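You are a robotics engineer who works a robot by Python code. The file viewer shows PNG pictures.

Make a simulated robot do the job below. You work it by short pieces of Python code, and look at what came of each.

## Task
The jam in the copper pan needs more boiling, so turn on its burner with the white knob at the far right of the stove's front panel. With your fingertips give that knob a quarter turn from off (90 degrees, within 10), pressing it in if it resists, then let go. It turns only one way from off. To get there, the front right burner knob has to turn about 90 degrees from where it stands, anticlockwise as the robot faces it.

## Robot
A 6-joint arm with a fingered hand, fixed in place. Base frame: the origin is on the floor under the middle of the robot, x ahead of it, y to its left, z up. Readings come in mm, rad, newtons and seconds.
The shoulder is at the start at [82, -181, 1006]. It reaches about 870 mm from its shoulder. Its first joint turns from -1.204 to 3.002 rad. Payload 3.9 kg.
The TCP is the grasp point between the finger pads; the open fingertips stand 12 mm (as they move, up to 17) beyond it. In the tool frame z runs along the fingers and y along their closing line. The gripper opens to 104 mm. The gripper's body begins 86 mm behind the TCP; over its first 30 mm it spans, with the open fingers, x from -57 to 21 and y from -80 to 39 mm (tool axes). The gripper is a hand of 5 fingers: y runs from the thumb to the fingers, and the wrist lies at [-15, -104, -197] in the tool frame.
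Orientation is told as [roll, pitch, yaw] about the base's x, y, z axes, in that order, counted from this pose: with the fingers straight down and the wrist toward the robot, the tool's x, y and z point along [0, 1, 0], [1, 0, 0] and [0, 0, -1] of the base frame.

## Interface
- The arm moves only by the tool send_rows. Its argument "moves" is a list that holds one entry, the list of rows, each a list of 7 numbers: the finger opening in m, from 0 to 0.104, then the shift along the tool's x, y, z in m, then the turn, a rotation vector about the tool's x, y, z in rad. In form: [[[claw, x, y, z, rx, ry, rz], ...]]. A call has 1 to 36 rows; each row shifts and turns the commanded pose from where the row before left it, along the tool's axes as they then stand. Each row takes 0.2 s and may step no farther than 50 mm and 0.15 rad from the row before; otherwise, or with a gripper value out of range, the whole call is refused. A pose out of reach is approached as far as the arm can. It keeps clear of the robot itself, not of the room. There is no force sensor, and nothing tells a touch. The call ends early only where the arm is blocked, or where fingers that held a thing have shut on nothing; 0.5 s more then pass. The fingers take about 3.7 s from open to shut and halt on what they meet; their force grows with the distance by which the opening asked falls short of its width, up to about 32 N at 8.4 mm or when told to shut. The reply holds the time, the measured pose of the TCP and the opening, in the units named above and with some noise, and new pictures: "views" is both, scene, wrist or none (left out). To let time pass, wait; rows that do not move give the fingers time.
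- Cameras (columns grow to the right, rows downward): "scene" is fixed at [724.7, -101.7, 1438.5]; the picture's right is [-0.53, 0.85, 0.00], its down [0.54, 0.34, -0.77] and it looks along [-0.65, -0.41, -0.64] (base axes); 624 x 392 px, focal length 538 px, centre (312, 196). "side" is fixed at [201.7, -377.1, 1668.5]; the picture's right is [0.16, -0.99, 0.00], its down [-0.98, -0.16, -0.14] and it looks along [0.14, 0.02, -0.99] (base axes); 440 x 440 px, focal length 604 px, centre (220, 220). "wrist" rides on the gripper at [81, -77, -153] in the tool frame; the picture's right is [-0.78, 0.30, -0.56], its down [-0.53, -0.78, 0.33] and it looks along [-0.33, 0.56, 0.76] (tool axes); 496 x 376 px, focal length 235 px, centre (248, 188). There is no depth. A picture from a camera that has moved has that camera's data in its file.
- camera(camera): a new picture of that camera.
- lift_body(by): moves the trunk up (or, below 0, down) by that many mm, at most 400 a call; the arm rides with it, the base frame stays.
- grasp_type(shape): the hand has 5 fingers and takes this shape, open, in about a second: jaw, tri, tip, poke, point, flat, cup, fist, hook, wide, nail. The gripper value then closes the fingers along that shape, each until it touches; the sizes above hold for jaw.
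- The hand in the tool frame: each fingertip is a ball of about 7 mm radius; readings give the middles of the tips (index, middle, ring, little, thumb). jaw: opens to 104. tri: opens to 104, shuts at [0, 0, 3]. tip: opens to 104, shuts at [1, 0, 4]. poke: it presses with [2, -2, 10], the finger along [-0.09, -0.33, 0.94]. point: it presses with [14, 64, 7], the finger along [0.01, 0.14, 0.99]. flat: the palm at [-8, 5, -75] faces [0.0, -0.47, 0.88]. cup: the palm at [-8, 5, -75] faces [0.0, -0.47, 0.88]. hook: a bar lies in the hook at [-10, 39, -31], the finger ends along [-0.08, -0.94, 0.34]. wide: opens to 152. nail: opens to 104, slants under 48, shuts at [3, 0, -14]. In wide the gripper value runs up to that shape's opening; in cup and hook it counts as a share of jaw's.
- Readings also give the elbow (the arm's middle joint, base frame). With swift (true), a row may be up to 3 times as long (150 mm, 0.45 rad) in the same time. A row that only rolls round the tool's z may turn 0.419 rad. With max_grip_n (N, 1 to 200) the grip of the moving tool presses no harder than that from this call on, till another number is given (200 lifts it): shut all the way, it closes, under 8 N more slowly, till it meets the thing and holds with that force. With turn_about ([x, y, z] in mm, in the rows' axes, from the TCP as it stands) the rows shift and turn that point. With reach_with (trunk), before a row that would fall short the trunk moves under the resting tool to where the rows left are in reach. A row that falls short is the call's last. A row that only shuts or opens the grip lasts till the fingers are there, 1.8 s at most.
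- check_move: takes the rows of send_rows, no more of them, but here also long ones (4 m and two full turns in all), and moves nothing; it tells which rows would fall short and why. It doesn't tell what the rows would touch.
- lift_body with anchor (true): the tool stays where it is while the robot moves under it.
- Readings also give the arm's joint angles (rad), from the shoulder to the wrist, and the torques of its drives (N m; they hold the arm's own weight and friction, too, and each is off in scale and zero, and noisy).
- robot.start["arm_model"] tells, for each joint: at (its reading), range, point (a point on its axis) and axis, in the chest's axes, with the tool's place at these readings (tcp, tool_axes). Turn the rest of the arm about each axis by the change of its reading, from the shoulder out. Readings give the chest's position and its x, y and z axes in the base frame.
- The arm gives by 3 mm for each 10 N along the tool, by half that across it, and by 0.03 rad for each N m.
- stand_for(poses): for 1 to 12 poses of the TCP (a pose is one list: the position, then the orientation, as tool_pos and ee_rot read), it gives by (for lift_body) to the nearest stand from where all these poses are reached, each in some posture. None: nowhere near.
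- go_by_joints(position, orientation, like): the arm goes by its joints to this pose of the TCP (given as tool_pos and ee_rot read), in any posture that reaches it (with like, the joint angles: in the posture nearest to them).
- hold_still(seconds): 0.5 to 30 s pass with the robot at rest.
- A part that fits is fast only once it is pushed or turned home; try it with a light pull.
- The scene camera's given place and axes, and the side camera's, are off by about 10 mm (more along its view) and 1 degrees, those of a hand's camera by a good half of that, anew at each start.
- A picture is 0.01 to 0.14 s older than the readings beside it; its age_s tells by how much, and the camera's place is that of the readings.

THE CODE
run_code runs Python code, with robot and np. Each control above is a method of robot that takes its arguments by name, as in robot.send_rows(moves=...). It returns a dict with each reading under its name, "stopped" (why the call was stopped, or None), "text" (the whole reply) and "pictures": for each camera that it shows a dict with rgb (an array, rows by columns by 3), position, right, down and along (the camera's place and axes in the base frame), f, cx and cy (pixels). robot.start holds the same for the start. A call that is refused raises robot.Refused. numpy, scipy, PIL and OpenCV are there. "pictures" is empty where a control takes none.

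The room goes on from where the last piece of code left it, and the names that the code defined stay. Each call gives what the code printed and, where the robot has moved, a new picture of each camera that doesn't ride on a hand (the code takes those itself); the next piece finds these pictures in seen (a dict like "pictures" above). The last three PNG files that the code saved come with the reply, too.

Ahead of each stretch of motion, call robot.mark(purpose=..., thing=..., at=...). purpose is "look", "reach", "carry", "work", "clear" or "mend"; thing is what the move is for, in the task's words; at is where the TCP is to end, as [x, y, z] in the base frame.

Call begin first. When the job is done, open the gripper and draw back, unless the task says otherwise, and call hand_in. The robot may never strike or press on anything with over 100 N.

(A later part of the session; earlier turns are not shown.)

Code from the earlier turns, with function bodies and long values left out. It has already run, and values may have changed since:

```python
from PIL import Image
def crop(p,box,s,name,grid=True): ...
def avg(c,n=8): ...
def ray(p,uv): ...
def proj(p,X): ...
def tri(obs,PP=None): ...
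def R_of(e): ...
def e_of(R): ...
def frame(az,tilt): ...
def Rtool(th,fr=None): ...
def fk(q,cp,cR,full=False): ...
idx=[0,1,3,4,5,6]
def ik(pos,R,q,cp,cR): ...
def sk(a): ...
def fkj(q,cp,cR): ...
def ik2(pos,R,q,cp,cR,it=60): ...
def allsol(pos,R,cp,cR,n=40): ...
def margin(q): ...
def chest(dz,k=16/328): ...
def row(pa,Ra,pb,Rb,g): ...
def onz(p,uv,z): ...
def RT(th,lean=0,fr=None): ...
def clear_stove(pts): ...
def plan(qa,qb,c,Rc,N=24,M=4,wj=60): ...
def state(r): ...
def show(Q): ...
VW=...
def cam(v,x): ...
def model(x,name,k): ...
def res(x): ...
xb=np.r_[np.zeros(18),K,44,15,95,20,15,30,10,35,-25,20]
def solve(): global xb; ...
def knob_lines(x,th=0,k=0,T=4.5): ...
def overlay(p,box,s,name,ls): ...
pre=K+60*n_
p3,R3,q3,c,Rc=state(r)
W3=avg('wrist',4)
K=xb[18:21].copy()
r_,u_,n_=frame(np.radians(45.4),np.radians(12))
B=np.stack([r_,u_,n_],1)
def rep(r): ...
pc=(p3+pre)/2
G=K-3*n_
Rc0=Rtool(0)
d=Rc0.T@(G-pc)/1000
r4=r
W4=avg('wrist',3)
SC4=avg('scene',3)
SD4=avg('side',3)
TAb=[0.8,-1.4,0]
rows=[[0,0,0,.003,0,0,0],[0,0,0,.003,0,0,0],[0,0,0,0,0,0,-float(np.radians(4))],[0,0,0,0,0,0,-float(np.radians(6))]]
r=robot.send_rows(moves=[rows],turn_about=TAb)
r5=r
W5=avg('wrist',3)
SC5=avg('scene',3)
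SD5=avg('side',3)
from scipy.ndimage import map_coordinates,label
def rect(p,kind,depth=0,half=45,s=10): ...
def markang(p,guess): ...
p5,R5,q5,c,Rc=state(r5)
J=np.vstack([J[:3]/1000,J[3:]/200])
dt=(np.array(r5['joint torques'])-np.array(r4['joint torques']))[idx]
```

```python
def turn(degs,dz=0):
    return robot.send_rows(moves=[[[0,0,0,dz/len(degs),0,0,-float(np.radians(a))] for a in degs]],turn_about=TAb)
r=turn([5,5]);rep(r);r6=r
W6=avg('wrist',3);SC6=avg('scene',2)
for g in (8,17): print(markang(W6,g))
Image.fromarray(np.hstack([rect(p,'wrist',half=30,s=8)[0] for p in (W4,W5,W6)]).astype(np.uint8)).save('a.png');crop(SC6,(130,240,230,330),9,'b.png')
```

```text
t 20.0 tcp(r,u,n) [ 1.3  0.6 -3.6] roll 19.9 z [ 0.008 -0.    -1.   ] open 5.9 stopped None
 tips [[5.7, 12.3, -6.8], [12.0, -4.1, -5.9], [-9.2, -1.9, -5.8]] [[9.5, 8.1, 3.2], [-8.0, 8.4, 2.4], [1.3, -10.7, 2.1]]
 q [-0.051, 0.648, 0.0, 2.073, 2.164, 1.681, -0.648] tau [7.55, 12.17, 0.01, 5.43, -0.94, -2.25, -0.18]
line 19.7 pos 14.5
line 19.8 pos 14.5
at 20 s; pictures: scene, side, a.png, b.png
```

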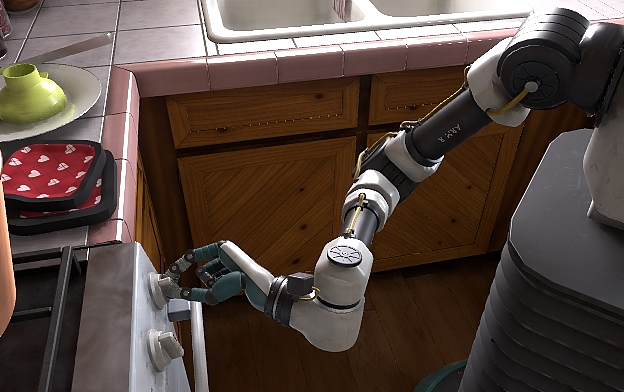

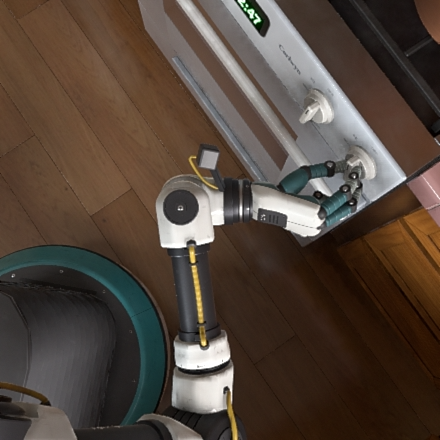

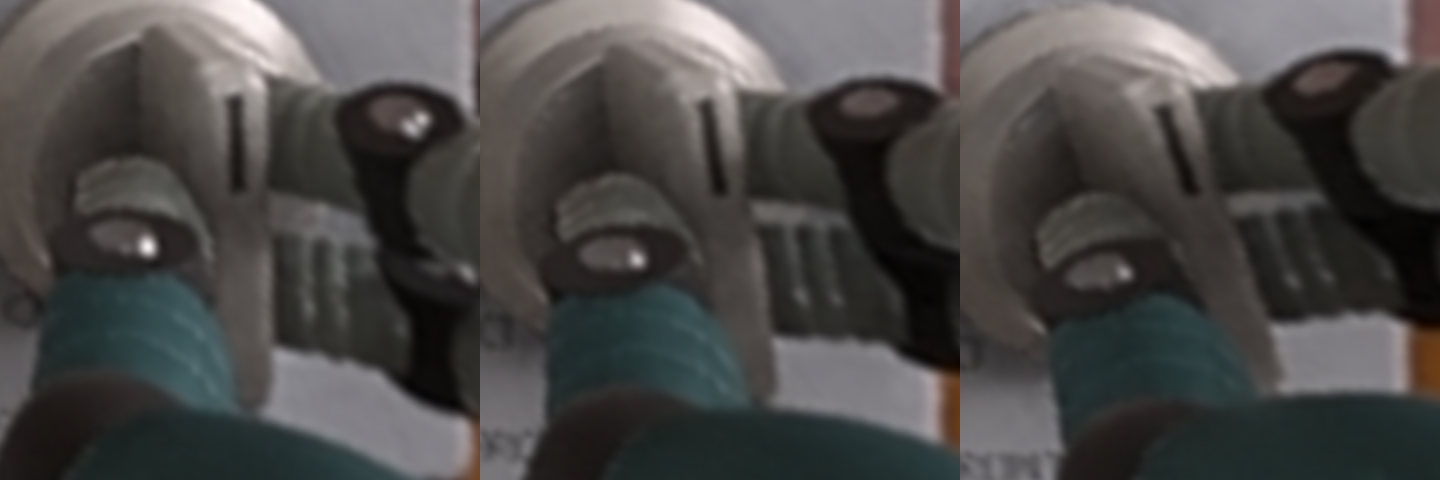

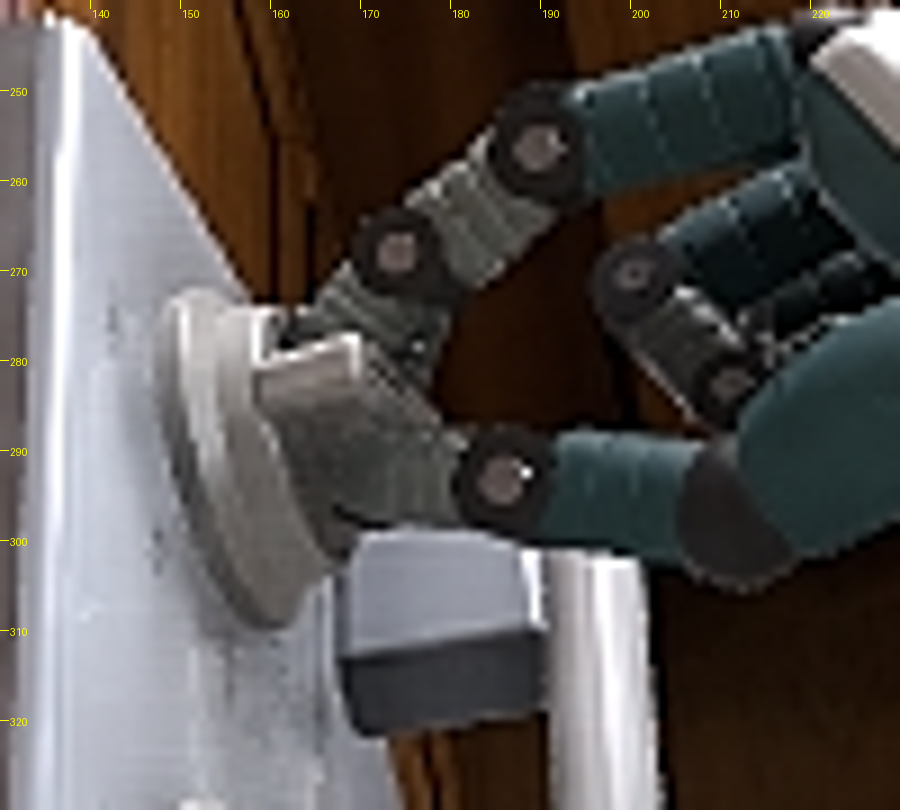

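```python
robot.mark(purpose='work',thing='white knob at the far right (front right burner knob)',at=[float(x) for x in K-4*n_])
r=turn([5,8,8,8,8,8,8,8,7,4],dz=-.005);rep(r);r7=r
W7=avg('wrist',4);SC7=avg('scene',2);SD7=avg('side',2)
for g in (85,90): print(markang(W7,g))
Image.fromarray(rect(W7,'wrist',half=45,s=8)[0].astype(np.uint8)).save('a.png');crop(SD7,(300,125,400,215),9,'b.png')
im=Image.fromarray(W7['rgb']); im.resize((im.width*2,im.height*2),Image.LANCZOS).save('w.png')
```

```text
t 22.3 tcp(r,u,n) [ 1.3  2.4 -3.5] roll 91.7 z [-0.     0.004 -1.   ] open 6.2 stopped None
 tips [[-7.9, 10.2, -7.5], [9.1, 11.0, -5.9], [0.4, -8.3, -5.7]] [[9.0, 8.1, 4.0], [-8.0, 8.4, 2.4], [1.3, -10.7, 2.1]]
 q [-0.401, 0.864, 0.0, 2.059, 1.772, 1.257, -1.25] tau [2.62, 10.44, 0.26, 6.1, -1.12, -0.82, 0.14]
line 91.3 pos 88.2
line 91.4 pos 88.2
at 22 s; pictures: scene, side, a.png, b.png, w.png
```

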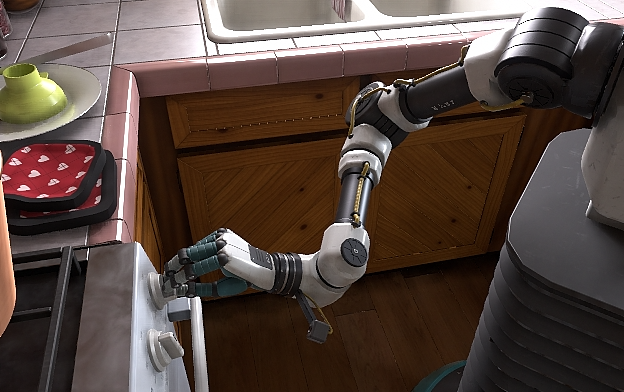

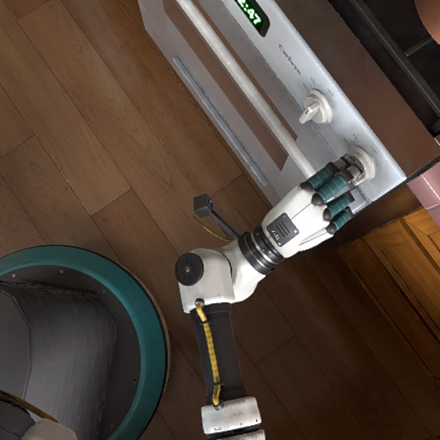

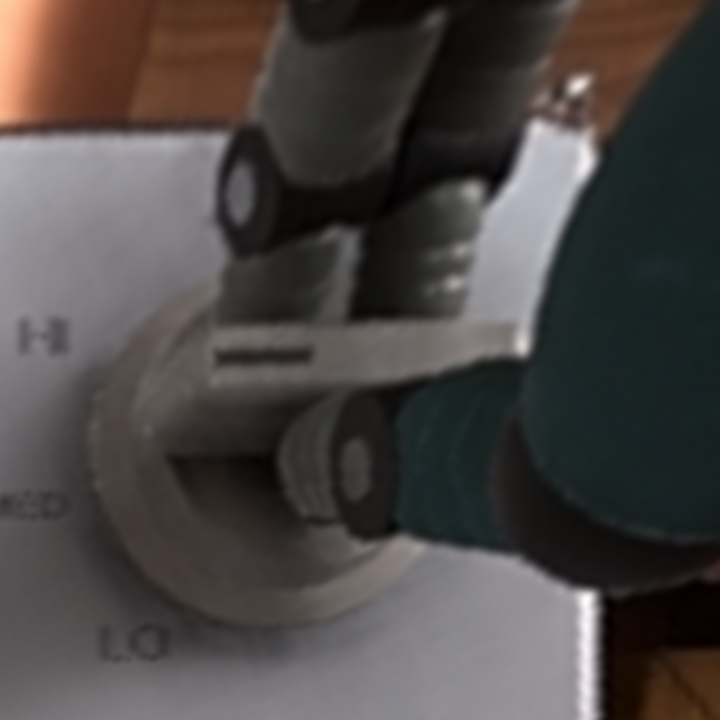

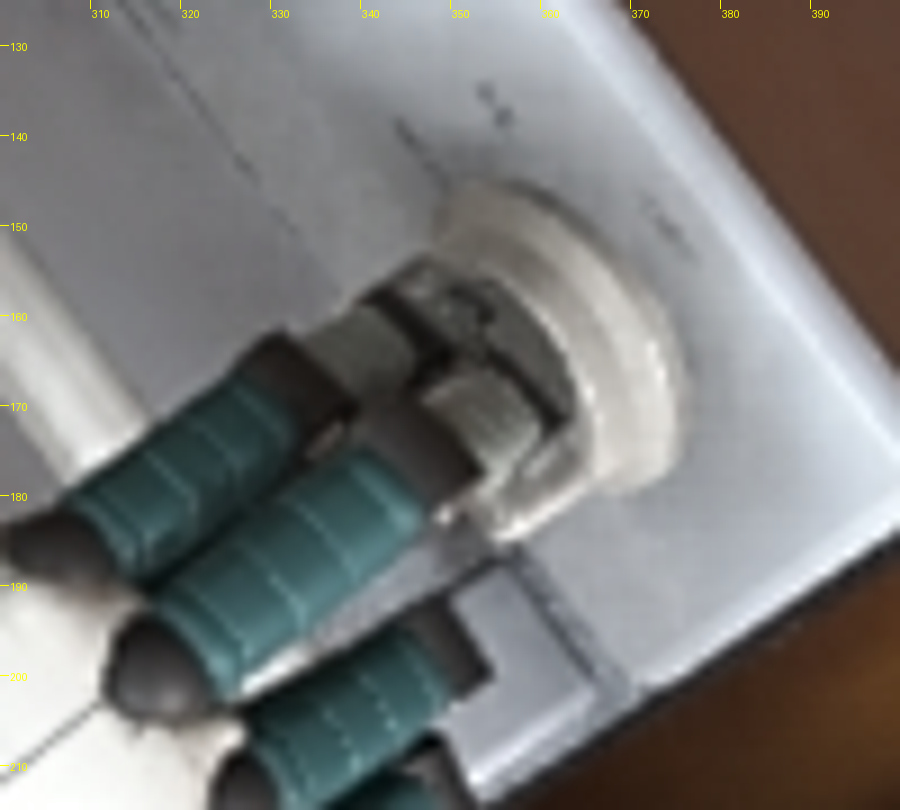

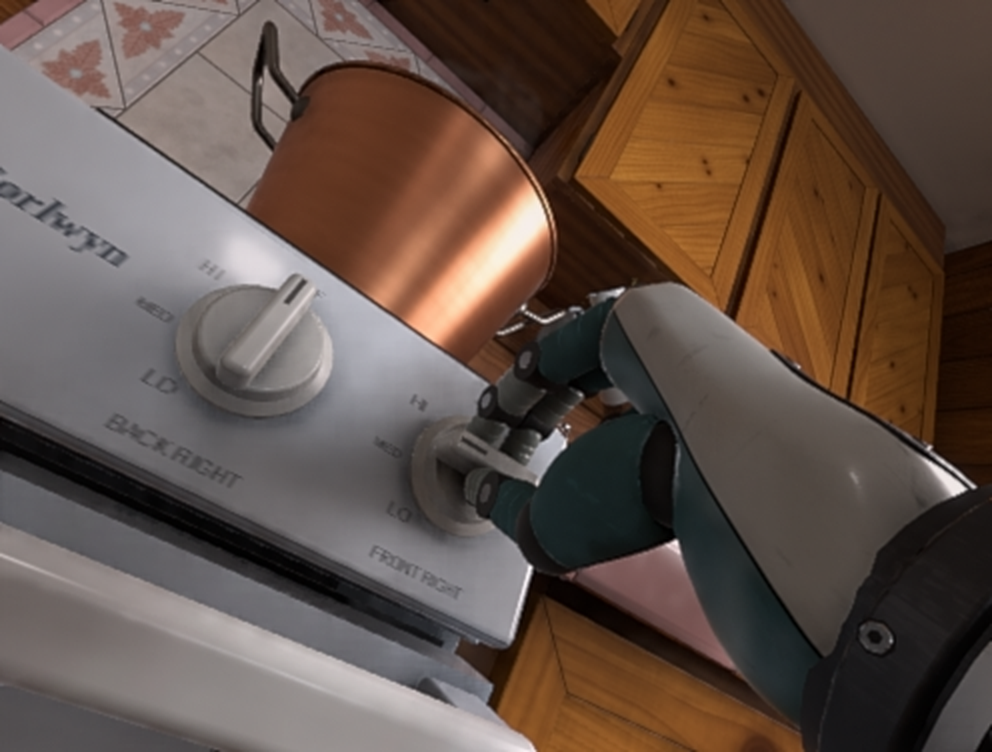

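```python
rows=[[.03,0,0,0,0,0,0]]+[[g,0,0,-d,0,0,0] for g,d in [(.036,.01),(.042,.018),(.048,.024),(.054,.026),(.06,.022),(.066,.014),(.072,.008)]]
t=robot.check_move(moves=[rows])['text'];print(t)
p7,R7,q7,c,Rc=state(r7);end=p7-122*R7[:,2];print(ik2(end,R7,q7,c,Rc))
if 'every row is in reach' in t:
    robot.mark(purpose='clear',thing='white knob at the far right (front right burner knob)',at=[float(x) for x in end])
    r=robot.send_rows(moves=[rows]);rep(r);r8=r
    W8=avg('wrist',4);SC8=avg('scene',3);SD8=avg('side',3)
    print(markang(W8,90))
    Image.fromarray(rect(W8,'wrist',half=45,s=8)[0].astype(np.uint8)).save('a.png')
    overlay(dict(cam('side',xb),rgb=SD8['rgb']),(290,80,390,200),8,'b.png',knob_lines(xb,90)[:2]+knob_lines(xb,0,1)[:2])
    im=Image.fromarray(W8['rgb']); im.resize((im.width*2,im.height*2),Image.LANCZOS).save('w.png')
```

```text
every row is in reach
fingertips at the last pose, as now bent (base frame): [[338.0, -431.0, 905.0], [325.0, -443.0, 906.0], [264.0, -407.0, 909.0], [252.0, -412.0, 909.0], [327.0, -433.0, 887.0]]
(array([-0.689,  0.766,  0.   ,  2.398,  1.599,  1.377, -1.377]), np.float64(0.04540026420394408))
t 25.8 tcp(r,u,n) [ -1.1   0.9 118.1] roll 91.8 z [ 0.001 -0.002 -1.   ] open 71.5 stopped None
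 tips [[-11.1, 43.0, 113.7], [6.0, 44.2, 114.3], [0.4, -43.0, 115.6]] [[8.6, 42.4, 4.3], [-8.5, 43.1, 3.7], [-0.1, -43.9, 2.6]]
 q [-0.681, 0.738, 0.0, 2.409, 1.59, 1.351, -1.398] tau [-0.4, 6.7, 0.11, 6.27, -1.39, 0.17, -0.03]
line 92.7 pos 84.7
at 26 s; pictures: scene, side, a.png, b.png, w.png
```

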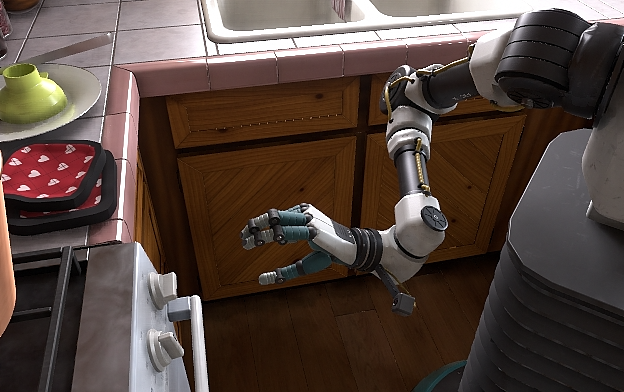

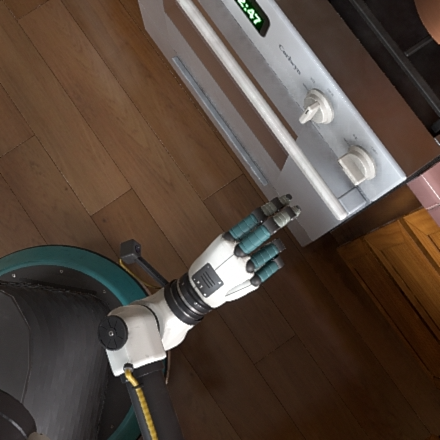

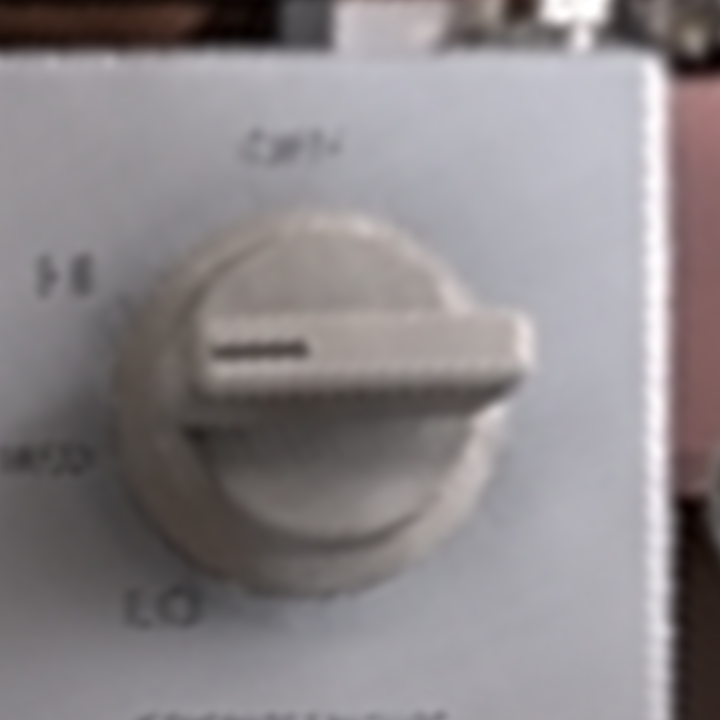

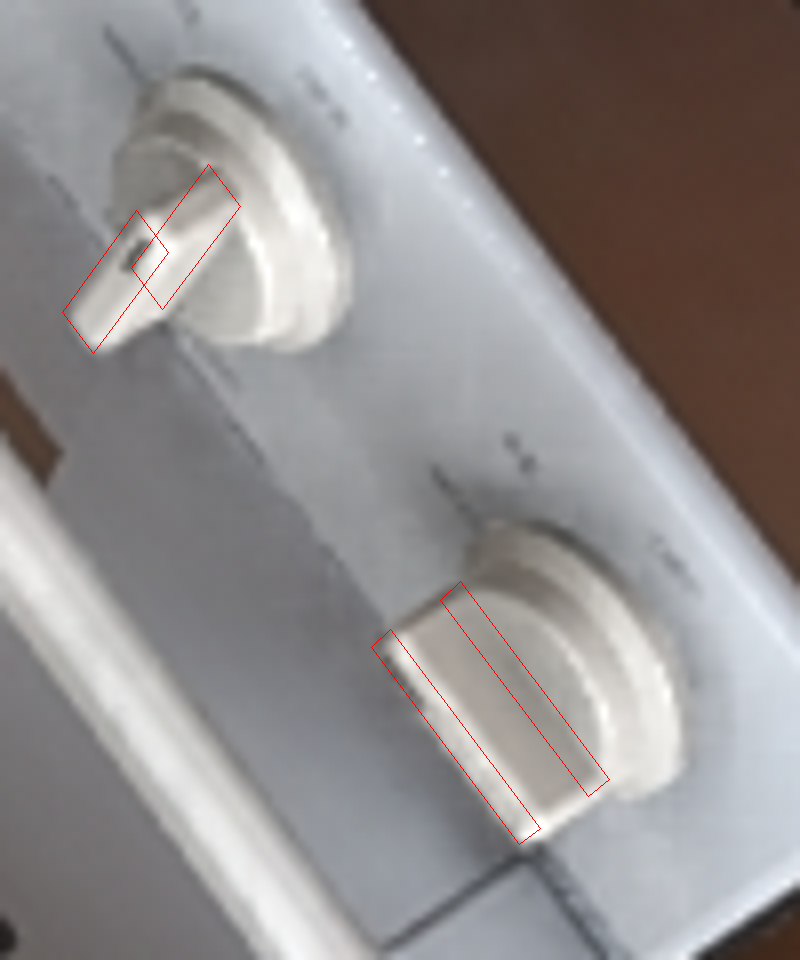

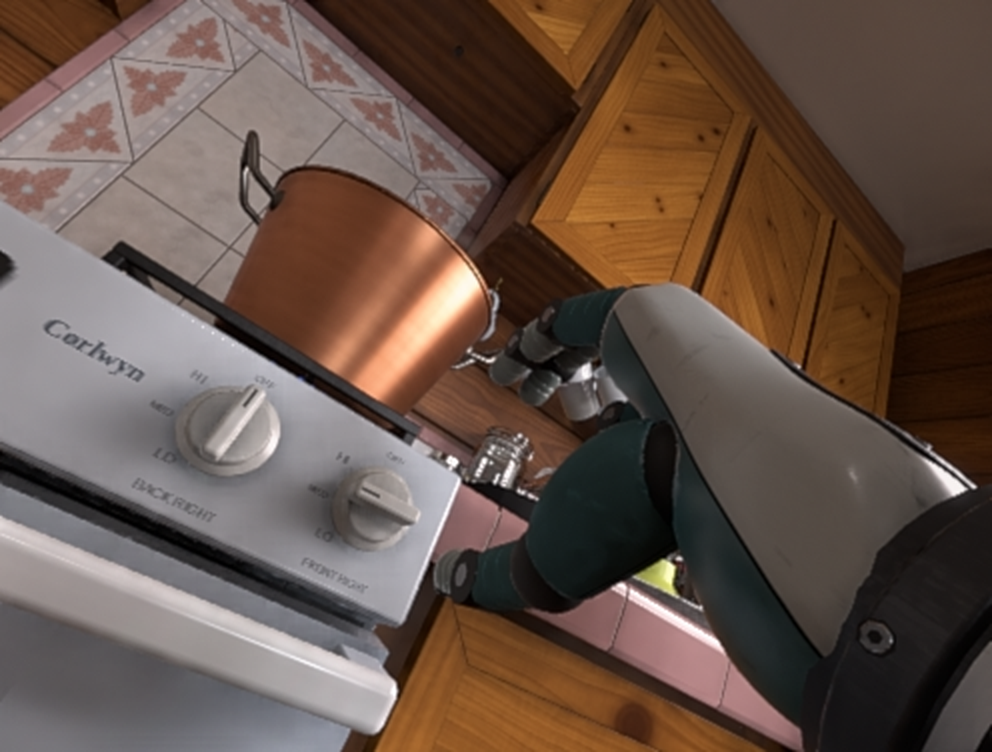

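Request:
hand_in()

```text
Handed in.
```

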